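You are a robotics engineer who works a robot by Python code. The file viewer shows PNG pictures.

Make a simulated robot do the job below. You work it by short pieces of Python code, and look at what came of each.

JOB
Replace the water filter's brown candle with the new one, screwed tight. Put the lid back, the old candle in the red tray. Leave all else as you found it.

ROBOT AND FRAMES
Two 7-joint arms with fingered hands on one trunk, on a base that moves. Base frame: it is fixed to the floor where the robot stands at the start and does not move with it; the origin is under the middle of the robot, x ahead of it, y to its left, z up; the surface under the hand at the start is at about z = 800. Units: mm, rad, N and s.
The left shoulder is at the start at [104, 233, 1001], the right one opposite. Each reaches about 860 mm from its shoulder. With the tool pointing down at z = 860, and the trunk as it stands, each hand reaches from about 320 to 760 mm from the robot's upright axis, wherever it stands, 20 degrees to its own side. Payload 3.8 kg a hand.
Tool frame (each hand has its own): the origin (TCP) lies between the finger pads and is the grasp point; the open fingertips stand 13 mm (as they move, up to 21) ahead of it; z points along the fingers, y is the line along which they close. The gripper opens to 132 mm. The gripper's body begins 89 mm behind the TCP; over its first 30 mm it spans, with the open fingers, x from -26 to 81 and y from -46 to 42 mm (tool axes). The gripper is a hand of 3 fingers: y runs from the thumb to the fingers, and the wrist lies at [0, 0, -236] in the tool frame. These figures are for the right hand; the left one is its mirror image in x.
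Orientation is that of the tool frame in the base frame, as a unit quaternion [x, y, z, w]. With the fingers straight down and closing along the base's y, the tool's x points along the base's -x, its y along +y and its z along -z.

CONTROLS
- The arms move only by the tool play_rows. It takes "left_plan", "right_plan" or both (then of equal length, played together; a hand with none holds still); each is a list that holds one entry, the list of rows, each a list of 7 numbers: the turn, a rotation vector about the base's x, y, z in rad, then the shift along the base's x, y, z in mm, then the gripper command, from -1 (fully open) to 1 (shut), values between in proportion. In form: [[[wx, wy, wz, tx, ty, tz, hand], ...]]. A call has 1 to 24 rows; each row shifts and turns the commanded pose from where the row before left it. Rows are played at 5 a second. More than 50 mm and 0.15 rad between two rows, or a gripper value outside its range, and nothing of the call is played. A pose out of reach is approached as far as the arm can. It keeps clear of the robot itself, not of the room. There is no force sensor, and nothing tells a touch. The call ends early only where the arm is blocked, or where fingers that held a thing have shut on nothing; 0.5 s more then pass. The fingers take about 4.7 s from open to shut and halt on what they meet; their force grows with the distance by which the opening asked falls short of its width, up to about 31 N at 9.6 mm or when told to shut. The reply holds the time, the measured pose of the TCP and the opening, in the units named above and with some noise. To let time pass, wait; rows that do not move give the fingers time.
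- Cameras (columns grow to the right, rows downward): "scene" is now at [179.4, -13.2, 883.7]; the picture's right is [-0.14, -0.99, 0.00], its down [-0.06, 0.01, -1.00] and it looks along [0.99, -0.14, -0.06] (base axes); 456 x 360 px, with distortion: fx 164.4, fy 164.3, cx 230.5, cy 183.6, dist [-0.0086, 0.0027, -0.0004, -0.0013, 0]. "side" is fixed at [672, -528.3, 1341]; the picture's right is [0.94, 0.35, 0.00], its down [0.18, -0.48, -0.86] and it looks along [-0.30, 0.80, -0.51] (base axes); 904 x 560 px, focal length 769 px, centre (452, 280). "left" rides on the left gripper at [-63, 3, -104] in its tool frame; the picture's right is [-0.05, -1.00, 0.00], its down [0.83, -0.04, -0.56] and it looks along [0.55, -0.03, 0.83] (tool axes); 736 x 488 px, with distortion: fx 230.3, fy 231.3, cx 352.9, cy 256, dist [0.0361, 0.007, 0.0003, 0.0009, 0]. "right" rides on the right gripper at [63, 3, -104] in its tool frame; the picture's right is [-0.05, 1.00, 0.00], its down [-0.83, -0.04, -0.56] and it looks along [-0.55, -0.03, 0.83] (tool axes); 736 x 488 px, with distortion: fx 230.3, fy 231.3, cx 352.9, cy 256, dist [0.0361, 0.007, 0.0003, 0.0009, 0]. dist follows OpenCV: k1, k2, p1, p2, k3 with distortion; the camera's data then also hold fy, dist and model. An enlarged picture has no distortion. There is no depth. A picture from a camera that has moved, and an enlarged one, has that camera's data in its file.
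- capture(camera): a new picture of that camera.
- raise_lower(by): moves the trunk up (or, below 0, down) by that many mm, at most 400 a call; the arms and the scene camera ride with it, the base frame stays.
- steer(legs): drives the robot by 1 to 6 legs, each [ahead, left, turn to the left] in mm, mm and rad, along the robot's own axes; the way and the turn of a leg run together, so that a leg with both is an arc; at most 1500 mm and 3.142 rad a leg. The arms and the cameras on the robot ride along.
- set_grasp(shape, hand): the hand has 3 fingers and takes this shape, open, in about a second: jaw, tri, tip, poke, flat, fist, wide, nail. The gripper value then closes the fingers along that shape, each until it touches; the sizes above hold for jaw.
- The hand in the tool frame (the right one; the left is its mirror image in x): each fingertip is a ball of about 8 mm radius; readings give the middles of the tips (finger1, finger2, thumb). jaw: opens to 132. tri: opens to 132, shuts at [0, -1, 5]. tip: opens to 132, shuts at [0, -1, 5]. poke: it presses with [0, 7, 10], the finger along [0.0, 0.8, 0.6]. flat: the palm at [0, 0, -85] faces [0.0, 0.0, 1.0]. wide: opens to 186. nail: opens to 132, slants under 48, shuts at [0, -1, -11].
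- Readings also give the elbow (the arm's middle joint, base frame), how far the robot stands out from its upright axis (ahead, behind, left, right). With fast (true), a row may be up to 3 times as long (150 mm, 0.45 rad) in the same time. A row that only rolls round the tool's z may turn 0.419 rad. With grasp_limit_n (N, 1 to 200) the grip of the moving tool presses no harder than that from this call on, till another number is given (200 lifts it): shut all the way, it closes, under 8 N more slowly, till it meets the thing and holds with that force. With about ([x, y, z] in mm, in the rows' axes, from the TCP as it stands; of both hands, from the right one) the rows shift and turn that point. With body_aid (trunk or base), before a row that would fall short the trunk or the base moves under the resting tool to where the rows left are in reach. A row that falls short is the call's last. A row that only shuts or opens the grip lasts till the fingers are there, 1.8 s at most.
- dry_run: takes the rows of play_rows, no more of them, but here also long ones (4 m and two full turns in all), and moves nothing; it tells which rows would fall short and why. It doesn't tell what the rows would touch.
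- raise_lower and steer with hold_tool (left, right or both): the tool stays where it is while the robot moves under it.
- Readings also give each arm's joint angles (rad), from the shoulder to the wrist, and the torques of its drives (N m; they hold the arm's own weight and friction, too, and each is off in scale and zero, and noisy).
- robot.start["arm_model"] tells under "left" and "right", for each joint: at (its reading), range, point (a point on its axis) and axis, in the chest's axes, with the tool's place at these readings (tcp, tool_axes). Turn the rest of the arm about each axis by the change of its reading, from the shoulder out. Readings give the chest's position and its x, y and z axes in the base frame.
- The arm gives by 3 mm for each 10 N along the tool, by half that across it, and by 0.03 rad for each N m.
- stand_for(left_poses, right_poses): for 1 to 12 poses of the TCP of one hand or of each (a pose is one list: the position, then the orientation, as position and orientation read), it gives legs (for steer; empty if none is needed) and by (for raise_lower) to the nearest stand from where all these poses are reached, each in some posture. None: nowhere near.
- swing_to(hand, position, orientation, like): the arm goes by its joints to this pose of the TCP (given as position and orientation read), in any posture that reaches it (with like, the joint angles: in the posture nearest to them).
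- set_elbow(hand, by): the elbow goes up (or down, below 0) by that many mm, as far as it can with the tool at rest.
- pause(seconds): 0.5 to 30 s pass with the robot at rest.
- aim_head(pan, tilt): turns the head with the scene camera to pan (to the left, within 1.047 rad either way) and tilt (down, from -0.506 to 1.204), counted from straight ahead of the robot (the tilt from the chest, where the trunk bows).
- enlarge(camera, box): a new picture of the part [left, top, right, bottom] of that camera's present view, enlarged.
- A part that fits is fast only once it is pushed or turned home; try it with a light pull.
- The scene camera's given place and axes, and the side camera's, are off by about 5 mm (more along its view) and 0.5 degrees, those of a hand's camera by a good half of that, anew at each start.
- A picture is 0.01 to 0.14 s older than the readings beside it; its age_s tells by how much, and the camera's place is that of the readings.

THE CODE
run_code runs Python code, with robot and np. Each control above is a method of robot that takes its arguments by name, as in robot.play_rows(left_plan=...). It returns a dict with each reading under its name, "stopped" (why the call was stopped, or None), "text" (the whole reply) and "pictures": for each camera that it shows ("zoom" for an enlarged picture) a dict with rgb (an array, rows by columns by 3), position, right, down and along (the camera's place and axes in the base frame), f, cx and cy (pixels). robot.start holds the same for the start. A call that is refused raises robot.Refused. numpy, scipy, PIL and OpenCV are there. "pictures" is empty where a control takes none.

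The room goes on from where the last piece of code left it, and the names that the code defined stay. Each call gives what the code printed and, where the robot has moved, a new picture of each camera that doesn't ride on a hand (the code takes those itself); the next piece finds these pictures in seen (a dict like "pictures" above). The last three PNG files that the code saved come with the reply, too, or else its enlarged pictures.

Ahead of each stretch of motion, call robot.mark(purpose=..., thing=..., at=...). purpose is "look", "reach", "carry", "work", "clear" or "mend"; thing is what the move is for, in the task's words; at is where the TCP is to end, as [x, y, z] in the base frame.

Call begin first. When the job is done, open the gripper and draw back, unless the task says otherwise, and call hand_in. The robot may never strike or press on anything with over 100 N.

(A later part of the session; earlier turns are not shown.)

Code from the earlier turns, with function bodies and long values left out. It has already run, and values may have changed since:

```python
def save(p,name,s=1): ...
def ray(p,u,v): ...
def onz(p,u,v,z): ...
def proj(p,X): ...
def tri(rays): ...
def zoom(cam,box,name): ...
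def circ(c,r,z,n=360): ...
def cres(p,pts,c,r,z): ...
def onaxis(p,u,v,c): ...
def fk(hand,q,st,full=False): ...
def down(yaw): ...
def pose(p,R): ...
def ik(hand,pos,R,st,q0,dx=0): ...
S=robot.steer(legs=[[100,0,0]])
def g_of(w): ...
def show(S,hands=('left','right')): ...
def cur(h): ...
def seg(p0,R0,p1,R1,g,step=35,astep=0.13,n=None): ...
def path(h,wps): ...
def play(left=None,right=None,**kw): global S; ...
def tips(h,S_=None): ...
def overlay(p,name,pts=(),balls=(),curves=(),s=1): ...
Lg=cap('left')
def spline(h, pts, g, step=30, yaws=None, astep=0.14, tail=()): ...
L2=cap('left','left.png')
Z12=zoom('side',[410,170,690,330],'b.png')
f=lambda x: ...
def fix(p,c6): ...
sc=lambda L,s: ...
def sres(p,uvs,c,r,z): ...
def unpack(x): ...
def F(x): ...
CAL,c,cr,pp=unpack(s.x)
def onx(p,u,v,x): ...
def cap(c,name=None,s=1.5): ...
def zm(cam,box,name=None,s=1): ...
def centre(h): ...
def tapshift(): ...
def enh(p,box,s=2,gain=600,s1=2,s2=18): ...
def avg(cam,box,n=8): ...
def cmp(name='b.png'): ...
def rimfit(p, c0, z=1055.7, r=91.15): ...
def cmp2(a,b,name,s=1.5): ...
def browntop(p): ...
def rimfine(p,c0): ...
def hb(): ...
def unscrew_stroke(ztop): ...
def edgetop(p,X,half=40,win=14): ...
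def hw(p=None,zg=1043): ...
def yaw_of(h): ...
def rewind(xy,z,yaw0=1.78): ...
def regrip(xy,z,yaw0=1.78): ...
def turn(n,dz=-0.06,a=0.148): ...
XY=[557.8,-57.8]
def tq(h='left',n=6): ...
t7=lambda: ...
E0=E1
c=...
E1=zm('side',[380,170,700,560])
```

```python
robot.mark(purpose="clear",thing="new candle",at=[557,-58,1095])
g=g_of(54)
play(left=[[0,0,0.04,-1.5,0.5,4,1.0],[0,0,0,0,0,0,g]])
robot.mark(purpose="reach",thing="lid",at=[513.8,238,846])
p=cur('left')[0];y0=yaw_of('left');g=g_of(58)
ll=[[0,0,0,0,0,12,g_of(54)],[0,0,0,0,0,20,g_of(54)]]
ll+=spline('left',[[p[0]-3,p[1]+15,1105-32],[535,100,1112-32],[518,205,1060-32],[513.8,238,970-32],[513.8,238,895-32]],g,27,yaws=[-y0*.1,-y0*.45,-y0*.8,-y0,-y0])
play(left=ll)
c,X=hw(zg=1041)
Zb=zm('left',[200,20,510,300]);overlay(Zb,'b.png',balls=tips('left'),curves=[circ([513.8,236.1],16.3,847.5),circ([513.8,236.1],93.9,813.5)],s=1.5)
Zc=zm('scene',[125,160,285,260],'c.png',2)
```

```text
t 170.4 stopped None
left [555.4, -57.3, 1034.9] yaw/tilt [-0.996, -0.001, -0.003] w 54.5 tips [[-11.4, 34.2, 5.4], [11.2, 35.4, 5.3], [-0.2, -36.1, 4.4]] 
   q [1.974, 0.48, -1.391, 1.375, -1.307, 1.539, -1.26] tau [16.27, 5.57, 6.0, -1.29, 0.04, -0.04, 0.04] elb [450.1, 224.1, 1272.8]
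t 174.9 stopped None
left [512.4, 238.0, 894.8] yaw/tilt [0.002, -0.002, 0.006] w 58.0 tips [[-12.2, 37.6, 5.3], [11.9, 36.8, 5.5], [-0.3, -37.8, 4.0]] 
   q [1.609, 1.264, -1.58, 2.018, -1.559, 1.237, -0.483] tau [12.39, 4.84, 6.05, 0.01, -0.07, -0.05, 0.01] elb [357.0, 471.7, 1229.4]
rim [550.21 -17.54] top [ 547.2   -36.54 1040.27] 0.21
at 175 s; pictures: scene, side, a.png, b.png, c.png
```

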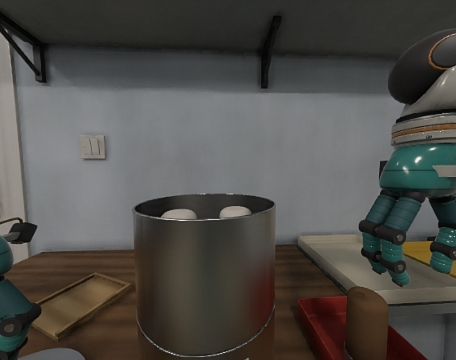

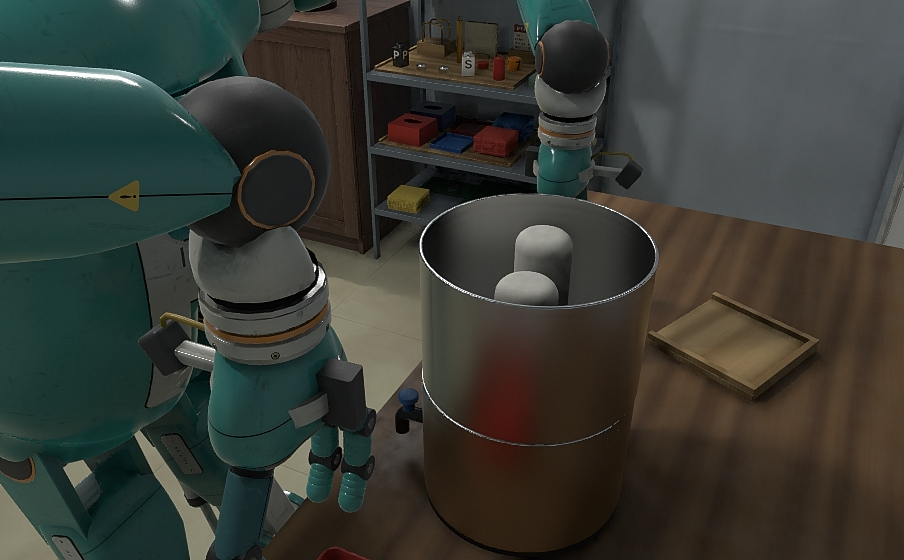

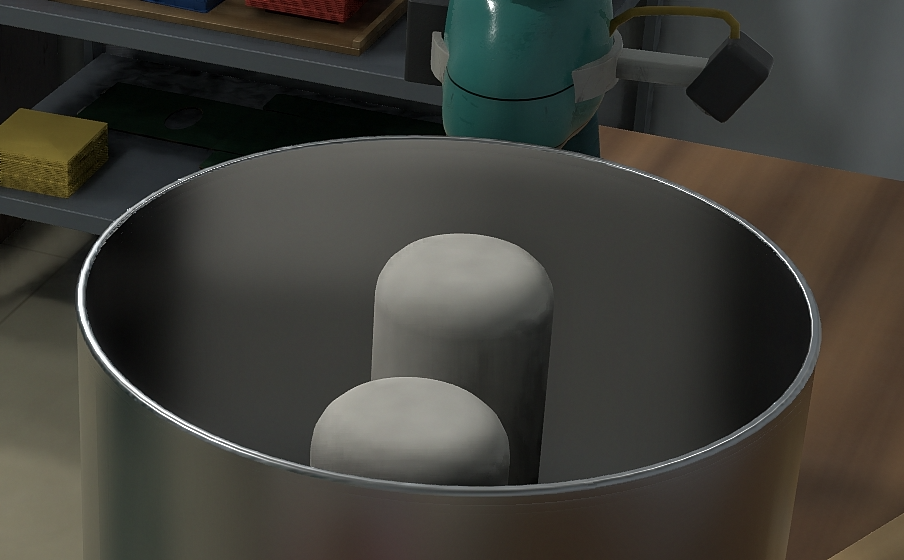

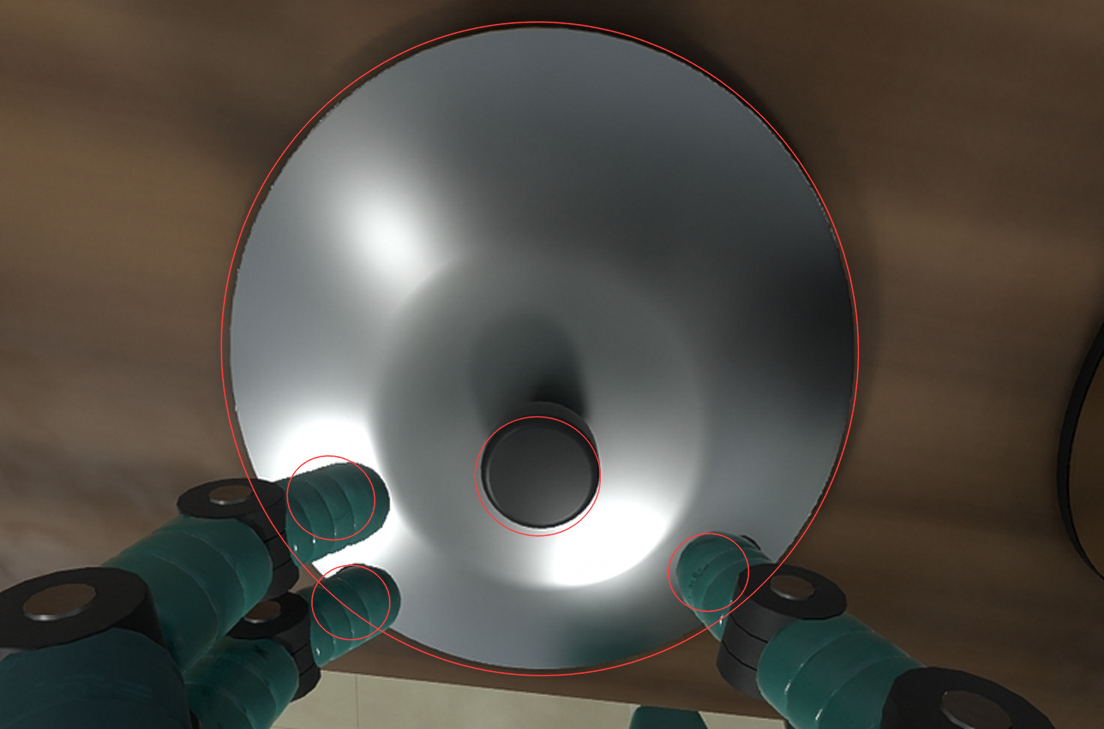

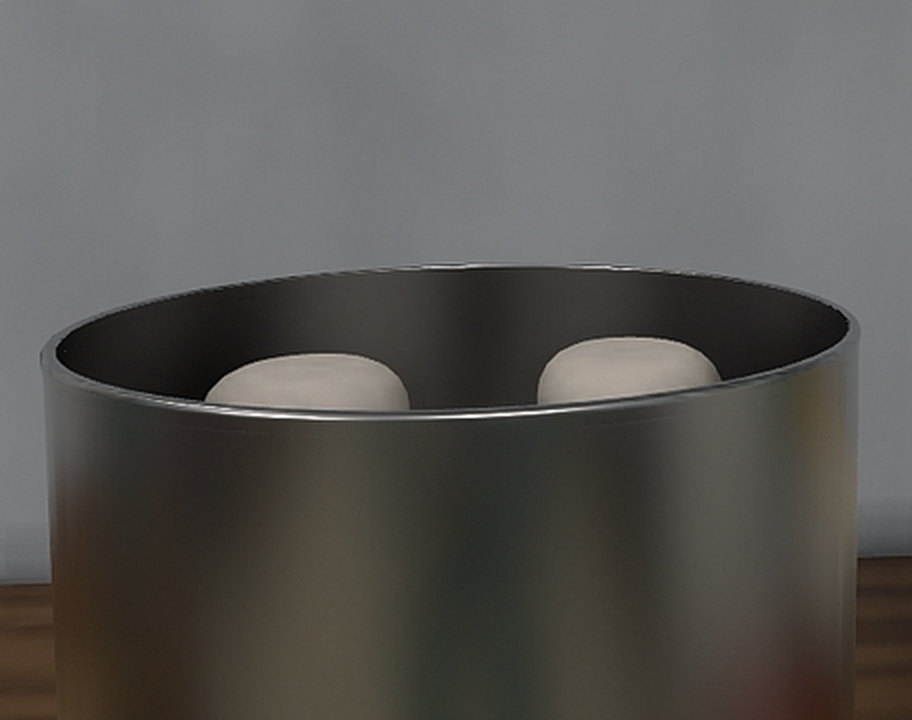

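```python
def heights(p,c0,b0,w0):
    c=rimfine(p,c0);out=[]
    for X0,sg in ((b0,-1),(w0,1)):
        s,u,v=edgetop(p,X0);o,d=ray(p,u,v);h=d[:2]/np.linalg.norm(d[:2]);n=np.array([h[1],-h[0]])
        lat=(o[:2]-c)@n;rng=(c-o[:2])@h+sg*np.sqrt(39.5**2-lat**2)+20
        out.append((round(lat,2),round(o[2]+d[2]*rng/np.linalg.norm(d[:2]),2)))
    return c,out
print('start',heights(fix(Z12,CAL['side']),[557,-16],[546.7,-35.3,1040],[555,42,1040]))
Nd=zm('side',[400,150,680,330]);RIMNOW=rimfine(Nd,[550,-17])
print('now',heights(Nd,[550,-17],[547.2,-36.5,1040],[542,42,1040]))
play(left=path('left',[([514.3,238,844.5],down(0),g_of(46),13)])+[[0,0,0,0,0,0,1.0]],grasp_limit_n=25)
print(centre('left'))
Lh=cap('left');cmp2(L2,Lh,'b.png')
```

```text
start (array([557.02, -16.33]), [(np.float64(-14.71), np.float64(1040.61)), (np.float64(9.3), np.float64(1041.41))])
now (array([550.21, -17.54]), [(np.float64(-7.63), np.float64(1040.96)), (np.float64(3.81), np.float64(1041.71))])
t 177.8 stopped None
left [515.7, 238.2, 844.6] yaw/tilt [0.0, 0.002, -0.004] w 23.1 tips [[-11.7, 14.6, 4.4], [11.7, 17.8, 5.2], [-0.4, -21.9, 3.6]] 
   q [1.517, 1.206, -1.607, 1.957, -1.642, 1.159, -0.485] tau [13.33, 5.22, 6.35, -0.05, 0.07, 0.04, 0.03] elb [363.0, 467.8, 1202.5]
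(array([513.33, 237.14]), np.float64(21.032545341196034))
at 178 s; pictures: scene, side, b.png
```

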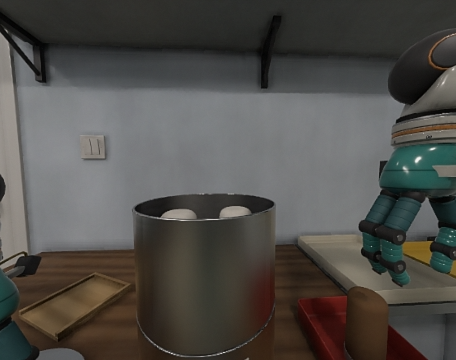

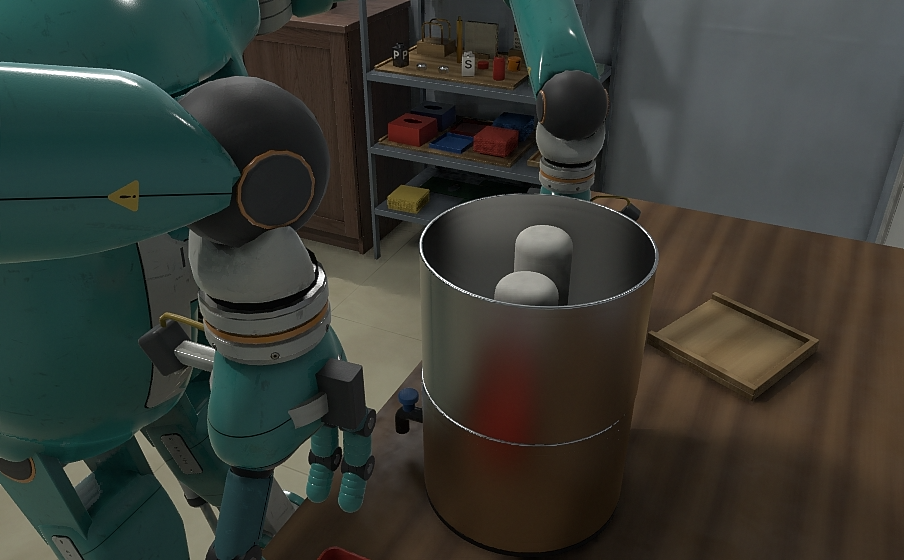

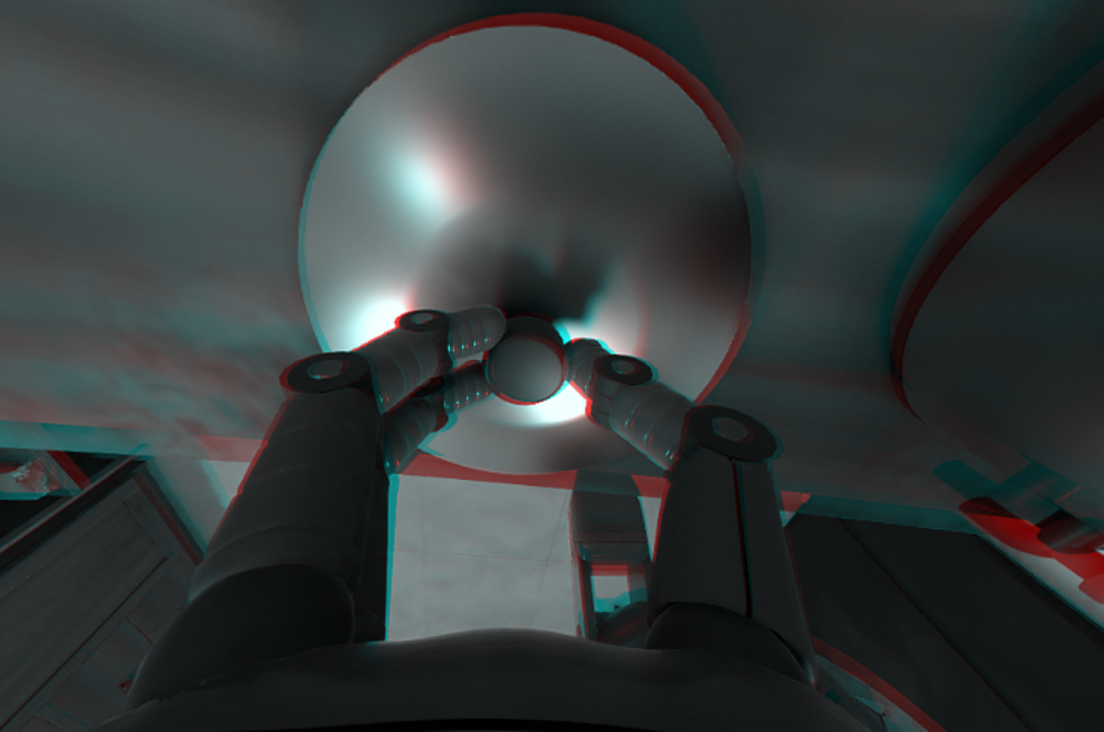

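```python
robot.mark(purpose="carry",thing="lid",at=[551.9,-16.6,1091])
p=cur('left')[0]
play(left=spline('left',[[p[0],p[1],1000],[521,212,1105],[538,100,1140],[551,0,1132],[551.9,-16.6,1112]],1,27))
Za=zm('scene',[120,140,290,270],'a.png',2.5)
Zb=zm('side',[400,140,690,340]);overlay(Zb,'b.png',curves=[circ([550.9,-18],93.9,1059.25+cur('left')[0][2]-1091)],s=1.5)
Lh2=cap('left');cmp2(Lg,Lh2,'c.png')
```

```text
t 182.2 stopped None
left [552.2, -15.9, 1110.8] yaw/tilt [0.002, -0.0, -0.004] w 22.8 tips [[-11.7, 14.6, 4.4], [11.7, 17.8, 5.2], [0.3, -21.2, 2.6]] 
   q [2.119, 0.628, -1.419, 1.417, -1.15, 1.6, -0.33] tau [16.43, 5.46, 6.11, -2.41, -0.05, -0.07, -0.04] elb [432.6, 257.2, 1325.7]
at 182 s; pictures: scene, side, a.png, b.png, c.png
```

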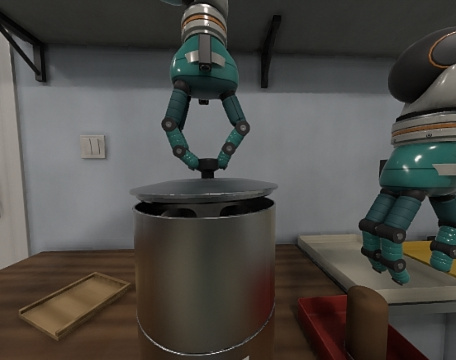

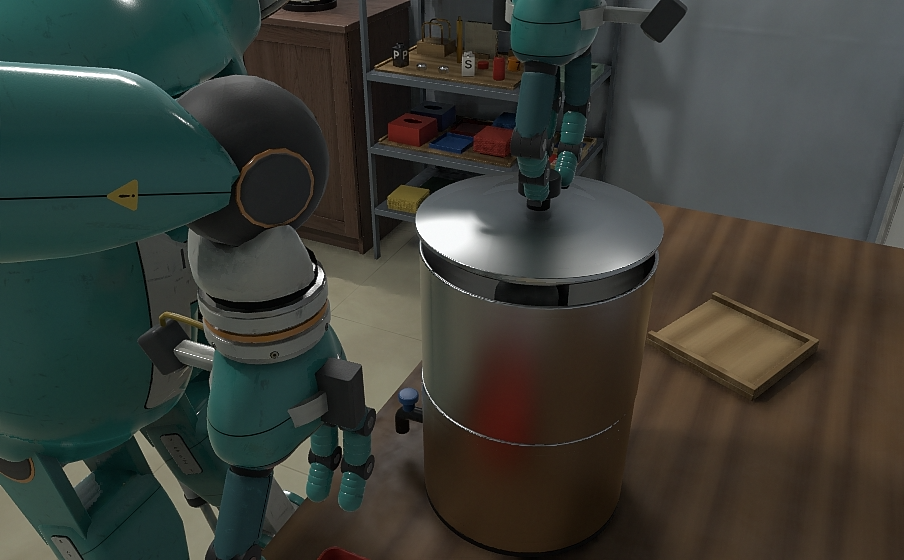

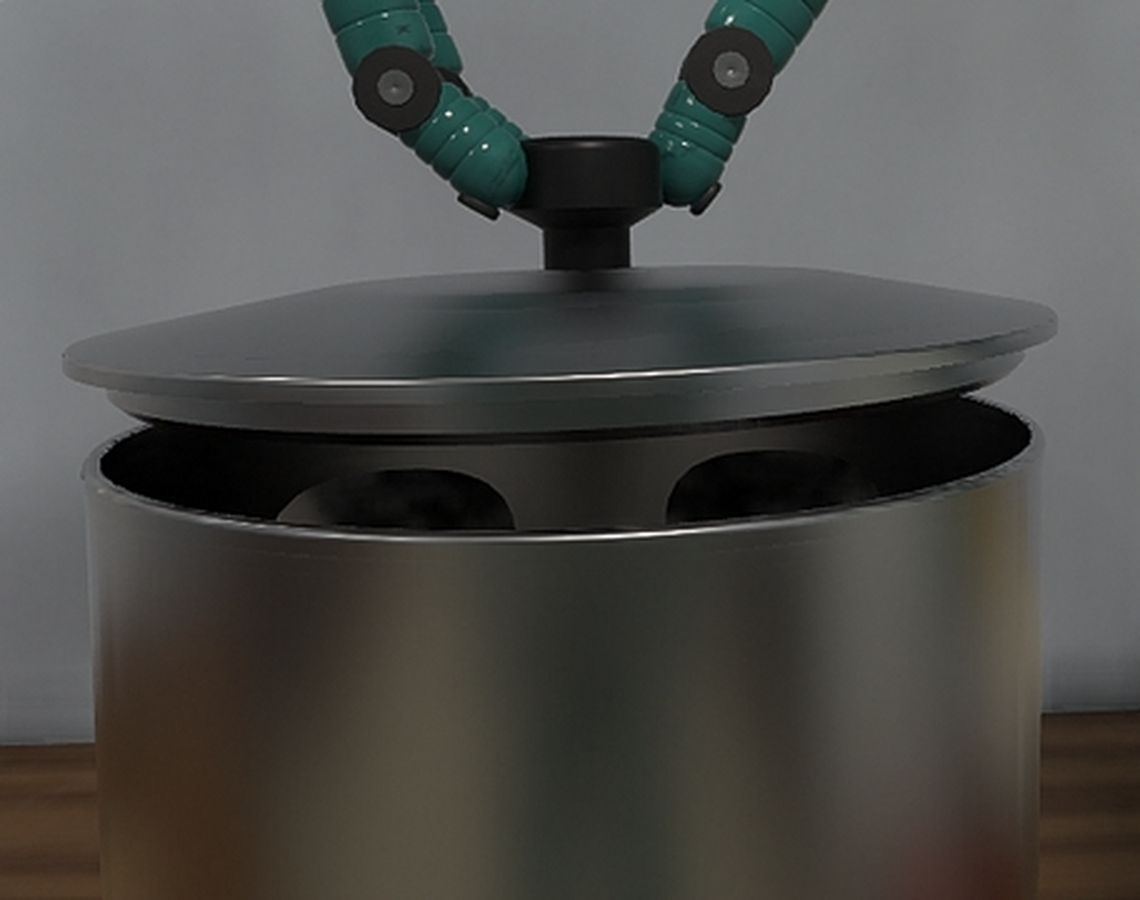

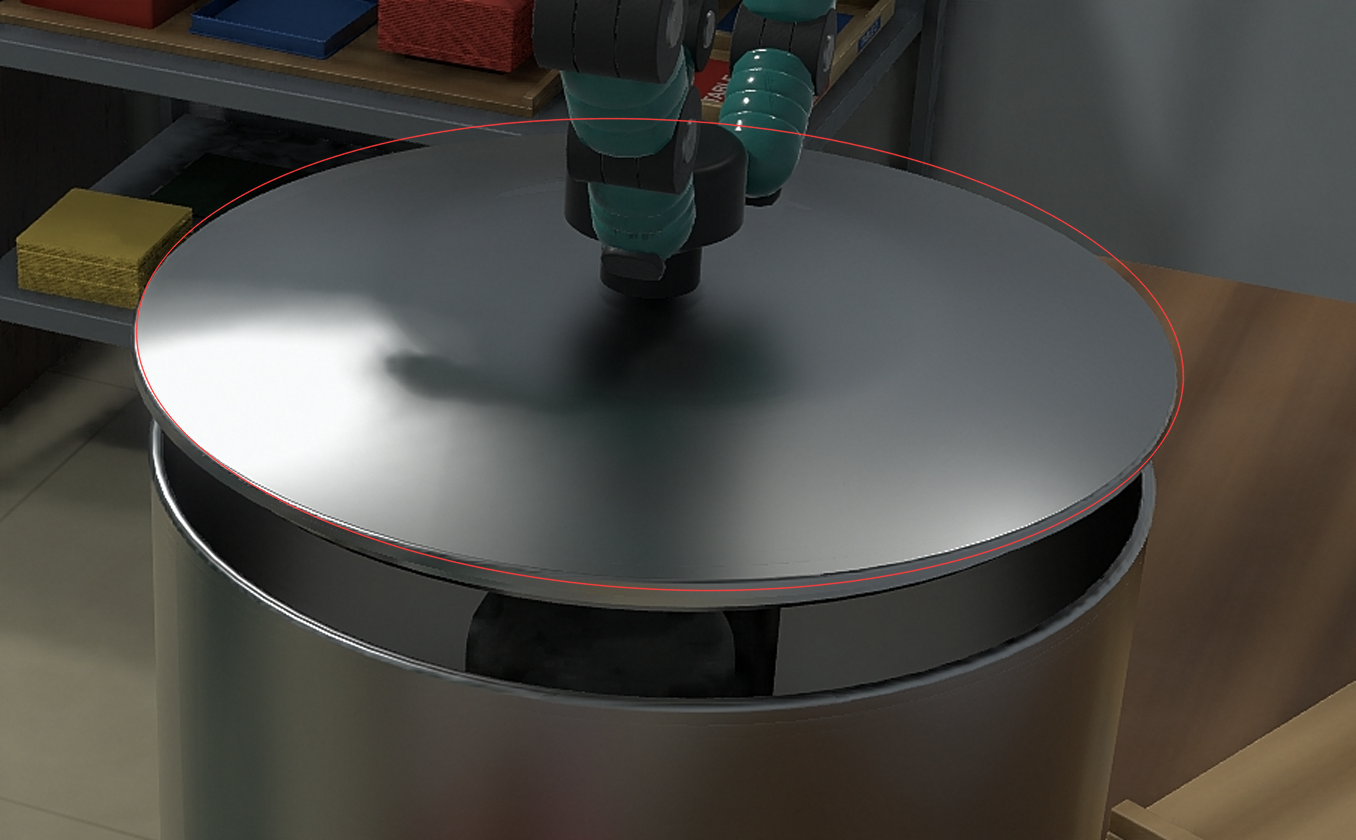

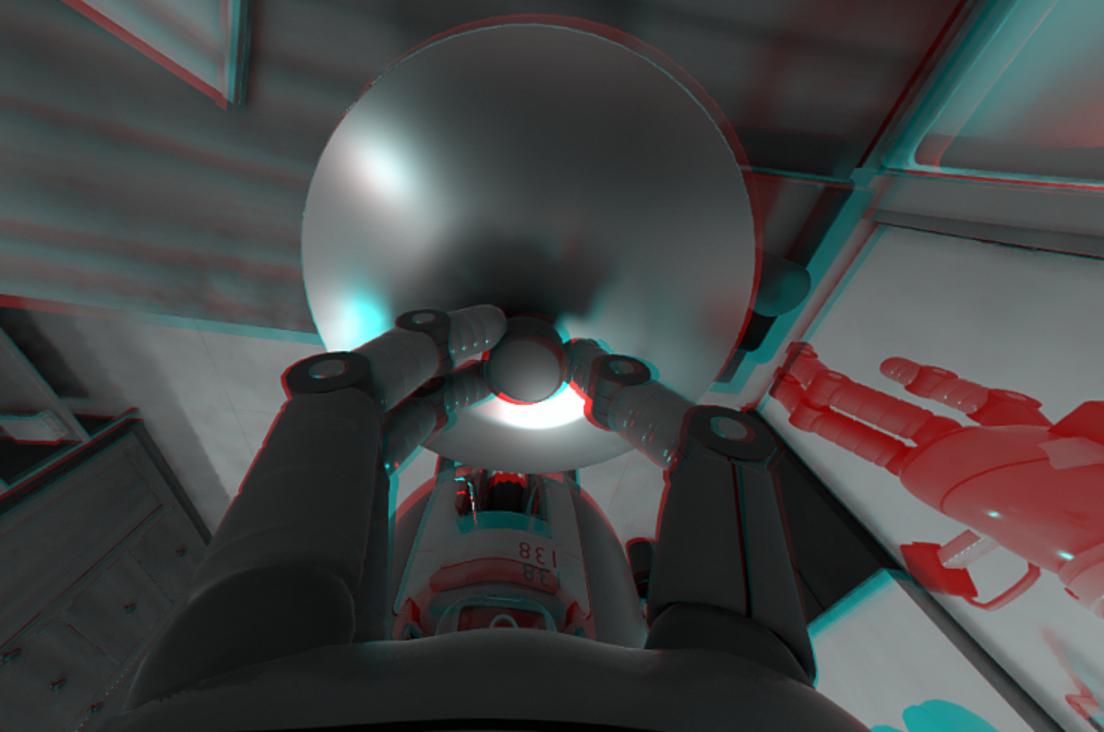

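```python
play(left=[[0.017,0,0,0.2,-0.7,-5,1],[0,0,0,0,0,-5,1],[0,0,0,0,0,-4,1],[0,0,0,0,0,-3,1],[0,0,0,0,0,-3,1],[0,0,0,0,0,-2.5,1]])
Za=zm('scene',[120,140,290,270],'a.png',2.5)
Zb=zm('side',[400,140,690,340]);overlay(Zb,'b.png',curves=[circ([550.9,-18],93.9,1059.25)],s=1.5)
```

```text
t 183.7 stopped None
left [552.0, -17.4, 1092.6] yaw/tilt [0.0, -0.002, 0.01] w 22.8 tips [[-11.7, 14.6, 4.4], [11.7, 17.8, 5.2], [0.3, -21.2, 2.6]] 
   q [2.096, 0.614, -1.435, 1.435, -1.176, 1.578, -0.316] tau [13.59, 3.95, 4.72, -1.8, 0.08, -0.07, -0.01] elb [434.0, 252.9, 1317.5]
at 184 s; pictures: scene, side, a.png, b.png
```

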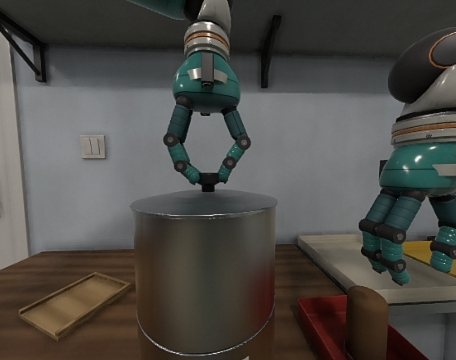

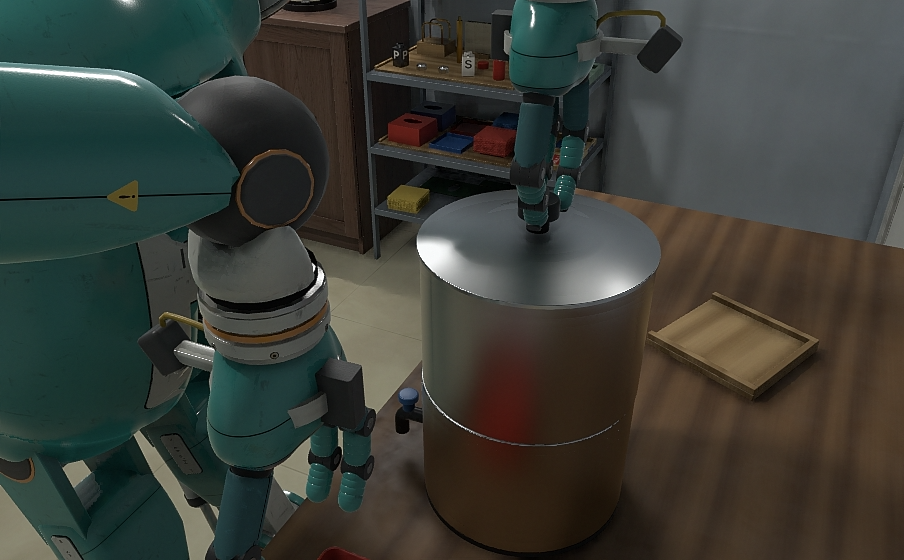

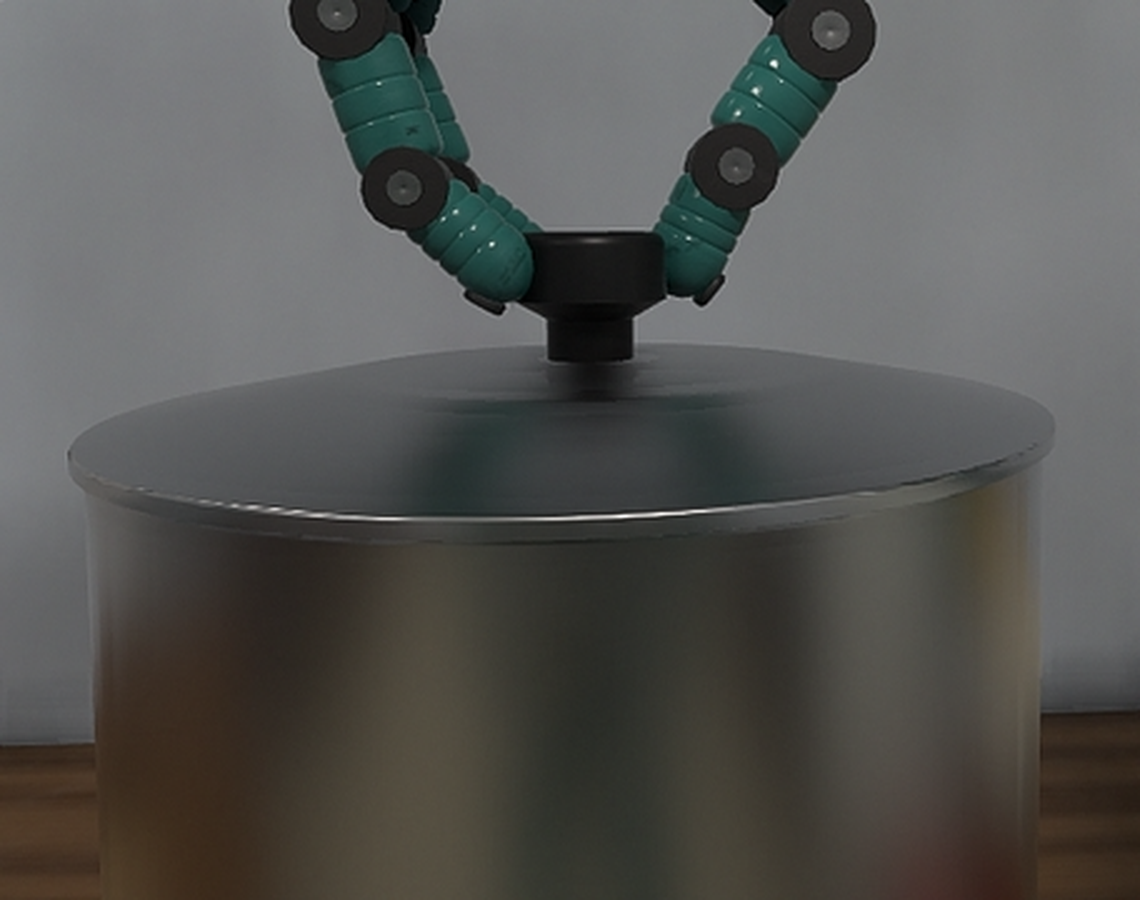

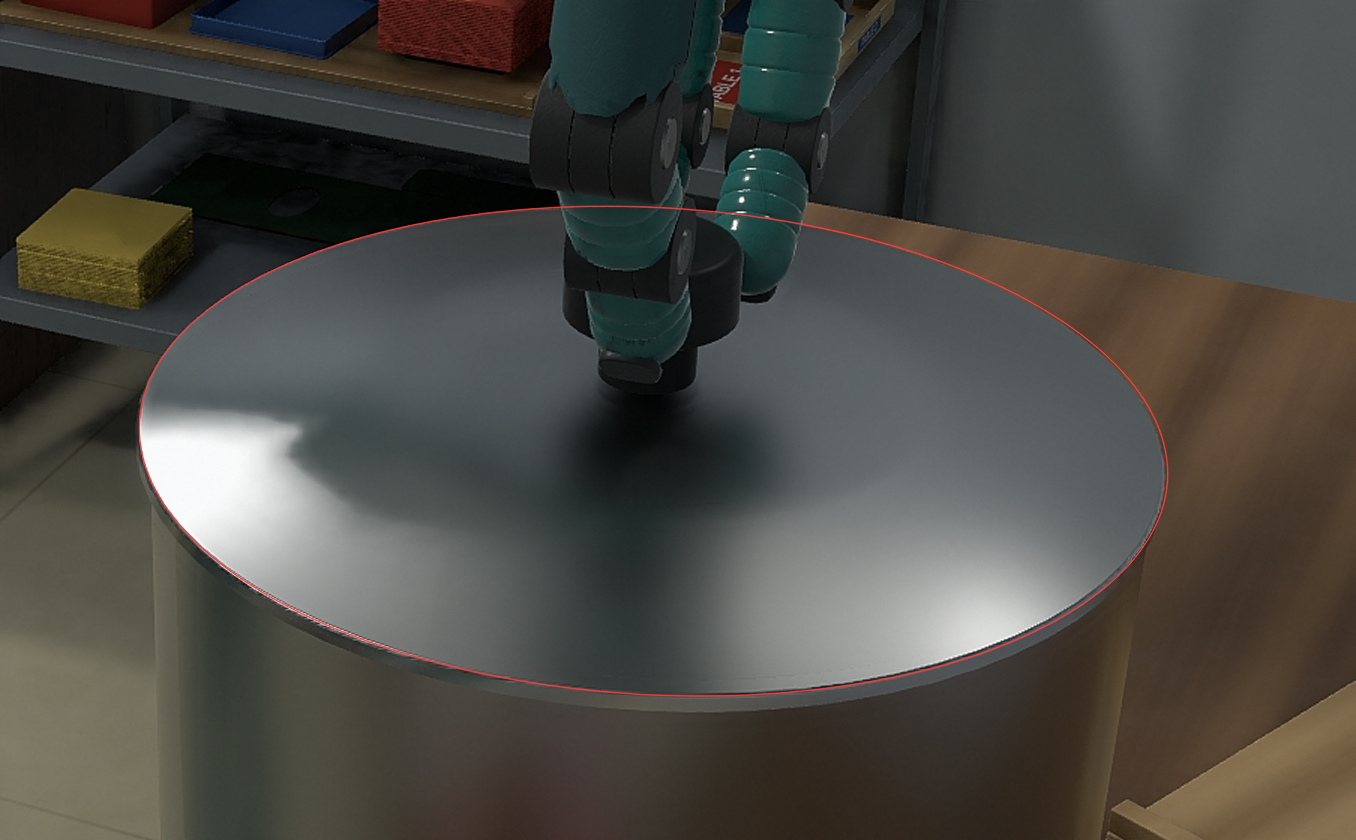

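```python
robot.mark(purpose="clear",thing="lid",at=[495,170,1180])
play(left=[[0,0,0,0,0,2.5,1.0],[0,0,0,0,0,0,g_of(50)]])
ll=spline('left',[[550,-12,1145],[495,170,1180]],-1,18)
rr=seg(*cur('right'),cur('right')[0]+[-10,-10,40],cur('right')[1],-1,n=len(ll))
play(left=ll,right=rr)
Zb=zm('side',[380,160,700,560]);overlay(Zb,'b.png',curves=[circ([550.6,-18],93.9,1059.25)],s=1.5)
Za=zm('scene',[110,150,420,360],'a.png',2.5)
cap('right','right.png');
```

```text
t 185.1 stopped None
left [551.9, -17.5, 1092.5] yaw/tilt [-0.002, -0.002, 0.01] w 51.0 tips [[-11.8, 33.0, 5.1], [11.9, 33.5, 4.8], [-0.7, -34.4, 3.9]] 
   q [2.096, 0.616, -1.435, 1.435, -1.175, 1.578, -0.316] tau [15.86, 5.83, 5.88, -1.94, 0.01, 0.03, -0.01] elb [434.0, 252.9, 1317.5]
t 188.4 stopped None
left [494.2, 171.4, 1179.3] yaw/tilt [0.0, -0.002, 0.008] w 131.3 tips [[-12.0, 75.3, 5.4], [12.5, 73.8, 4.8], [-0.1, -75.3, 4.9]] 
   q [2.107, 1.201, -1.304, 1.827, -1.047, 1.77, -0.422] tau [12.96, 1.29, 5.57, -2.73, 0.05, 0.06, -0.02] elb [350.9, 422.3, 1344.2]
right [471.3, -286.5, 1015.9] yaw/tilt [0.004, 0.0, 0.008] w 131.9 tips [[11.7, 74.4, 5.7], [-12.7, 73.7, 6.4], [-0.4, -74.6, 4.3]] 
   q [1.84, 1.559, -1.536, 2.15, 1.845, -1.415, -0.635] tau [9.56, 2.3, 5.11, -1.2, -0.03, -0.36, -0.25] elb [277.7, -511.7, 1289.6]
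at 188 s; pictures: scene, side, b.png, a.png, right.png
```

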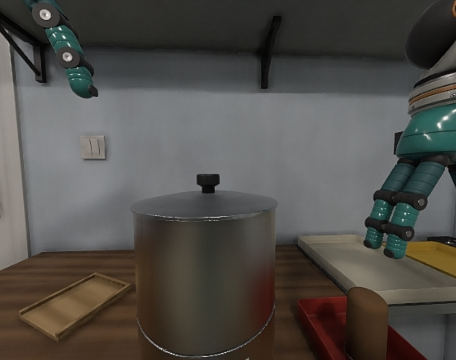

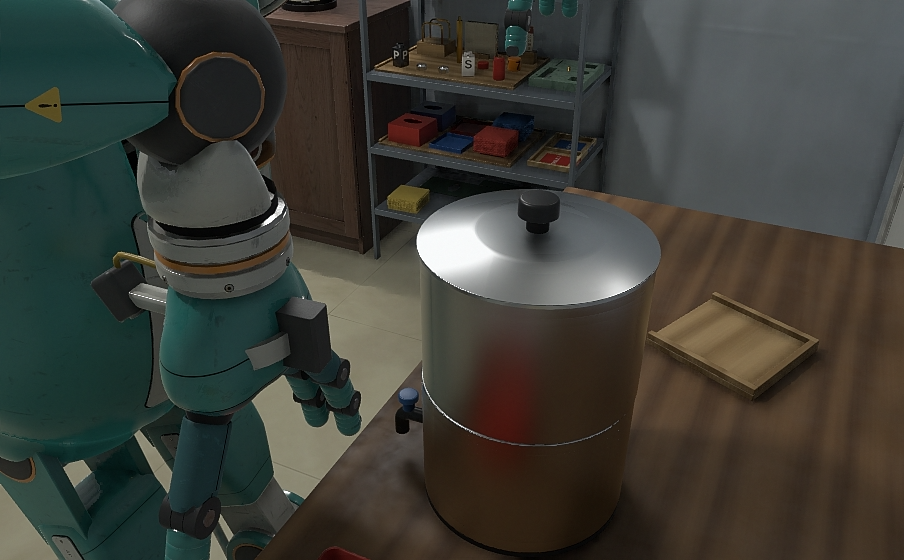

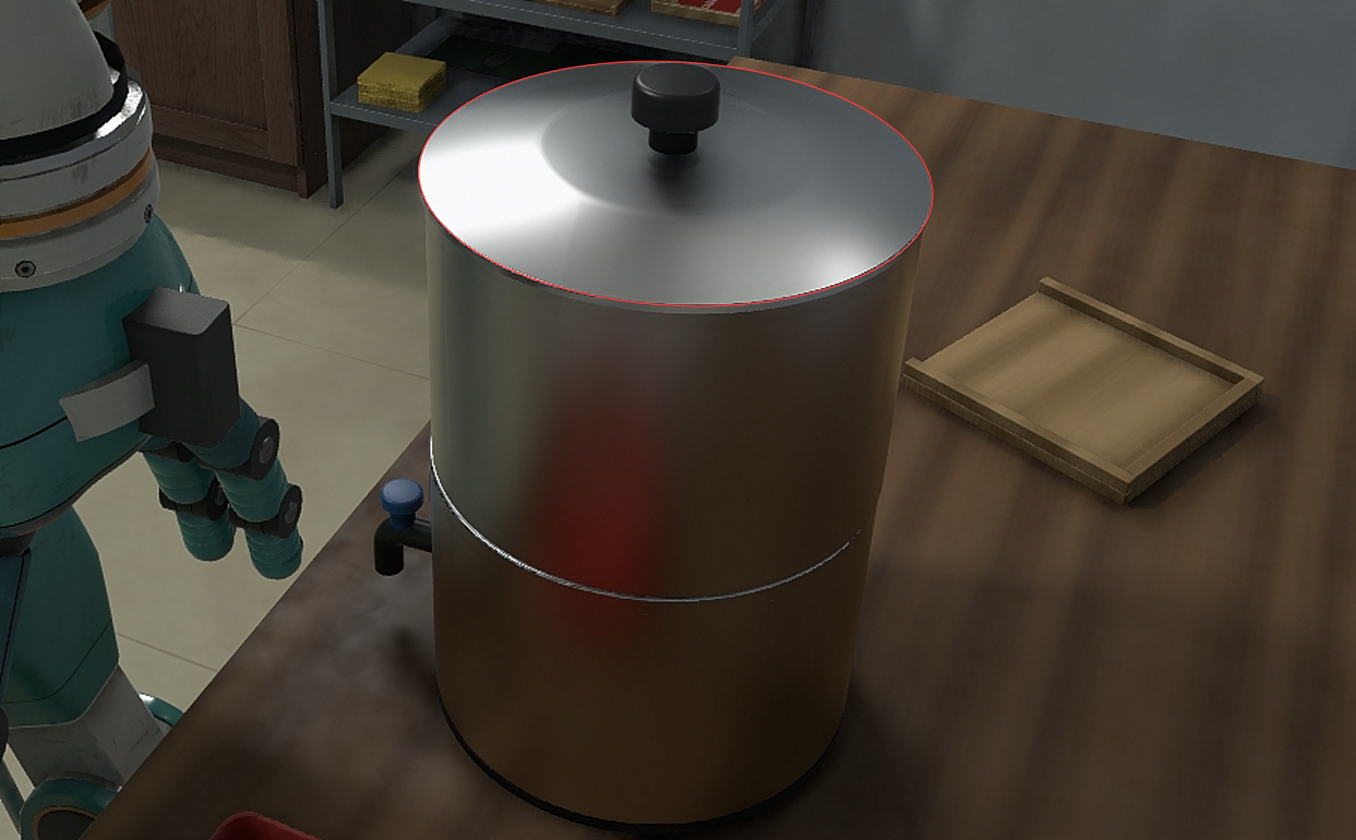

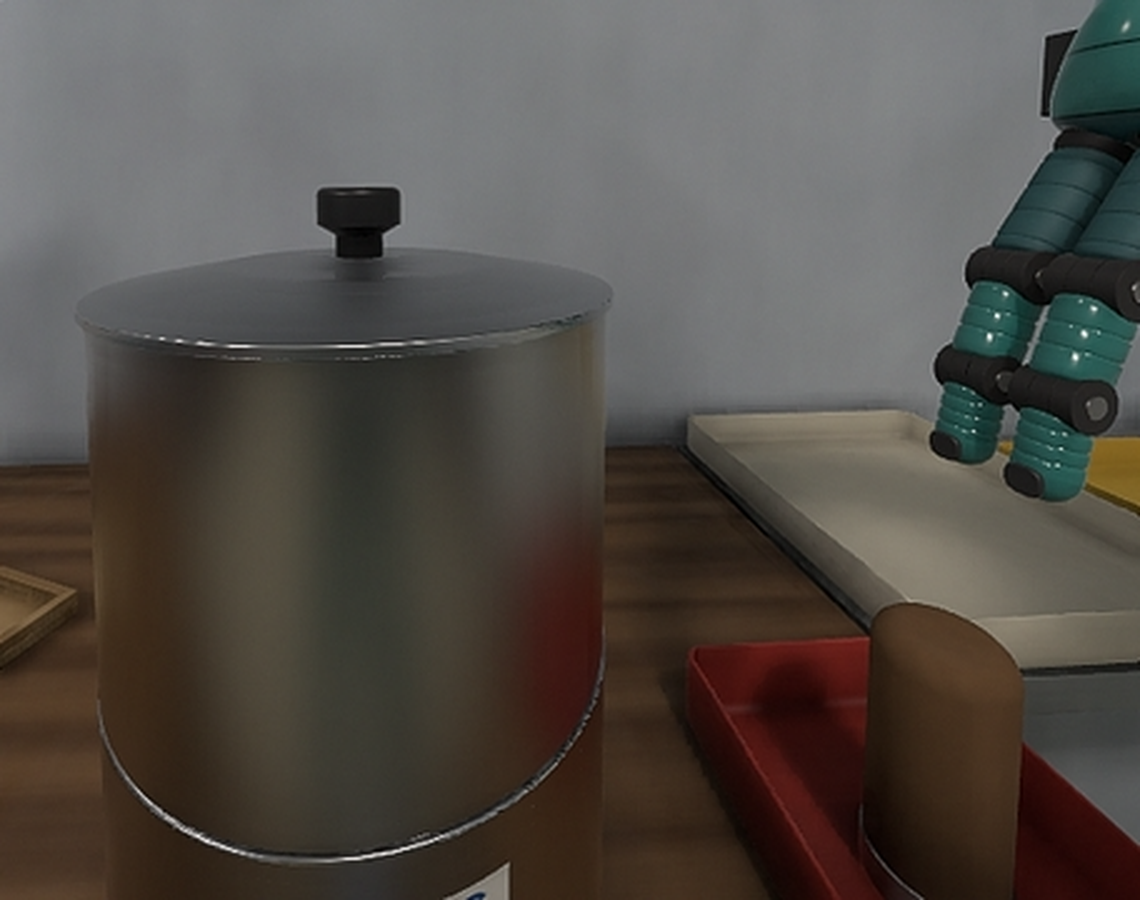

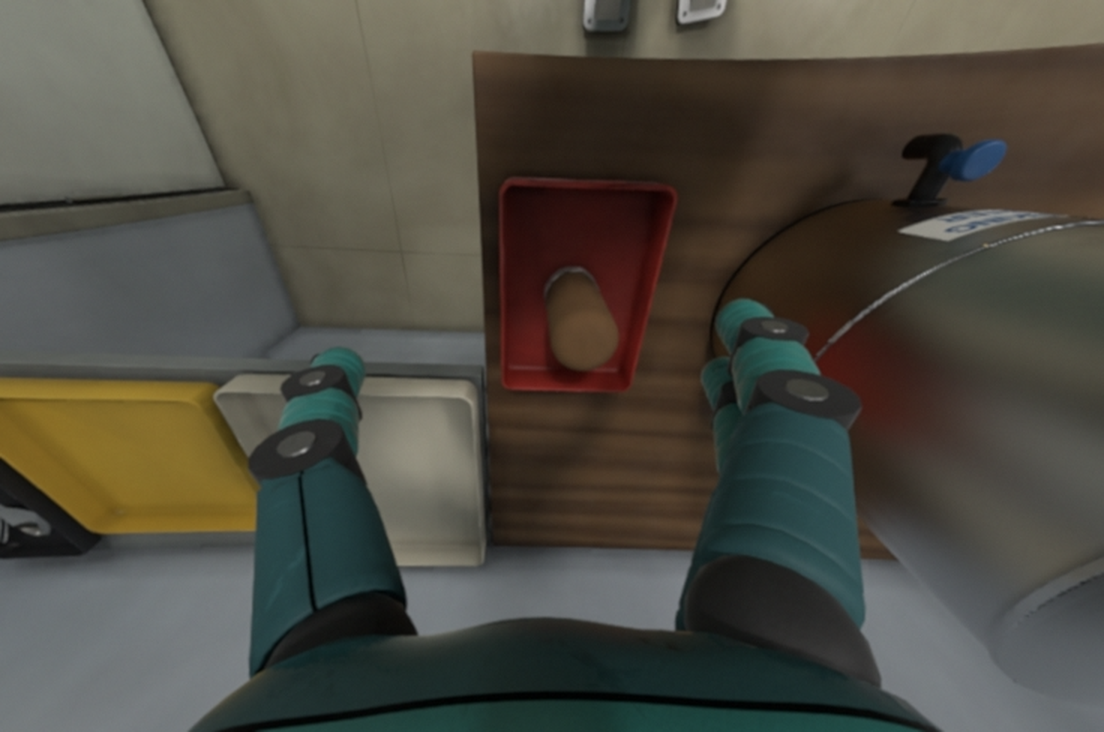

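Request:
hand_in()

```text
Handed in.
```

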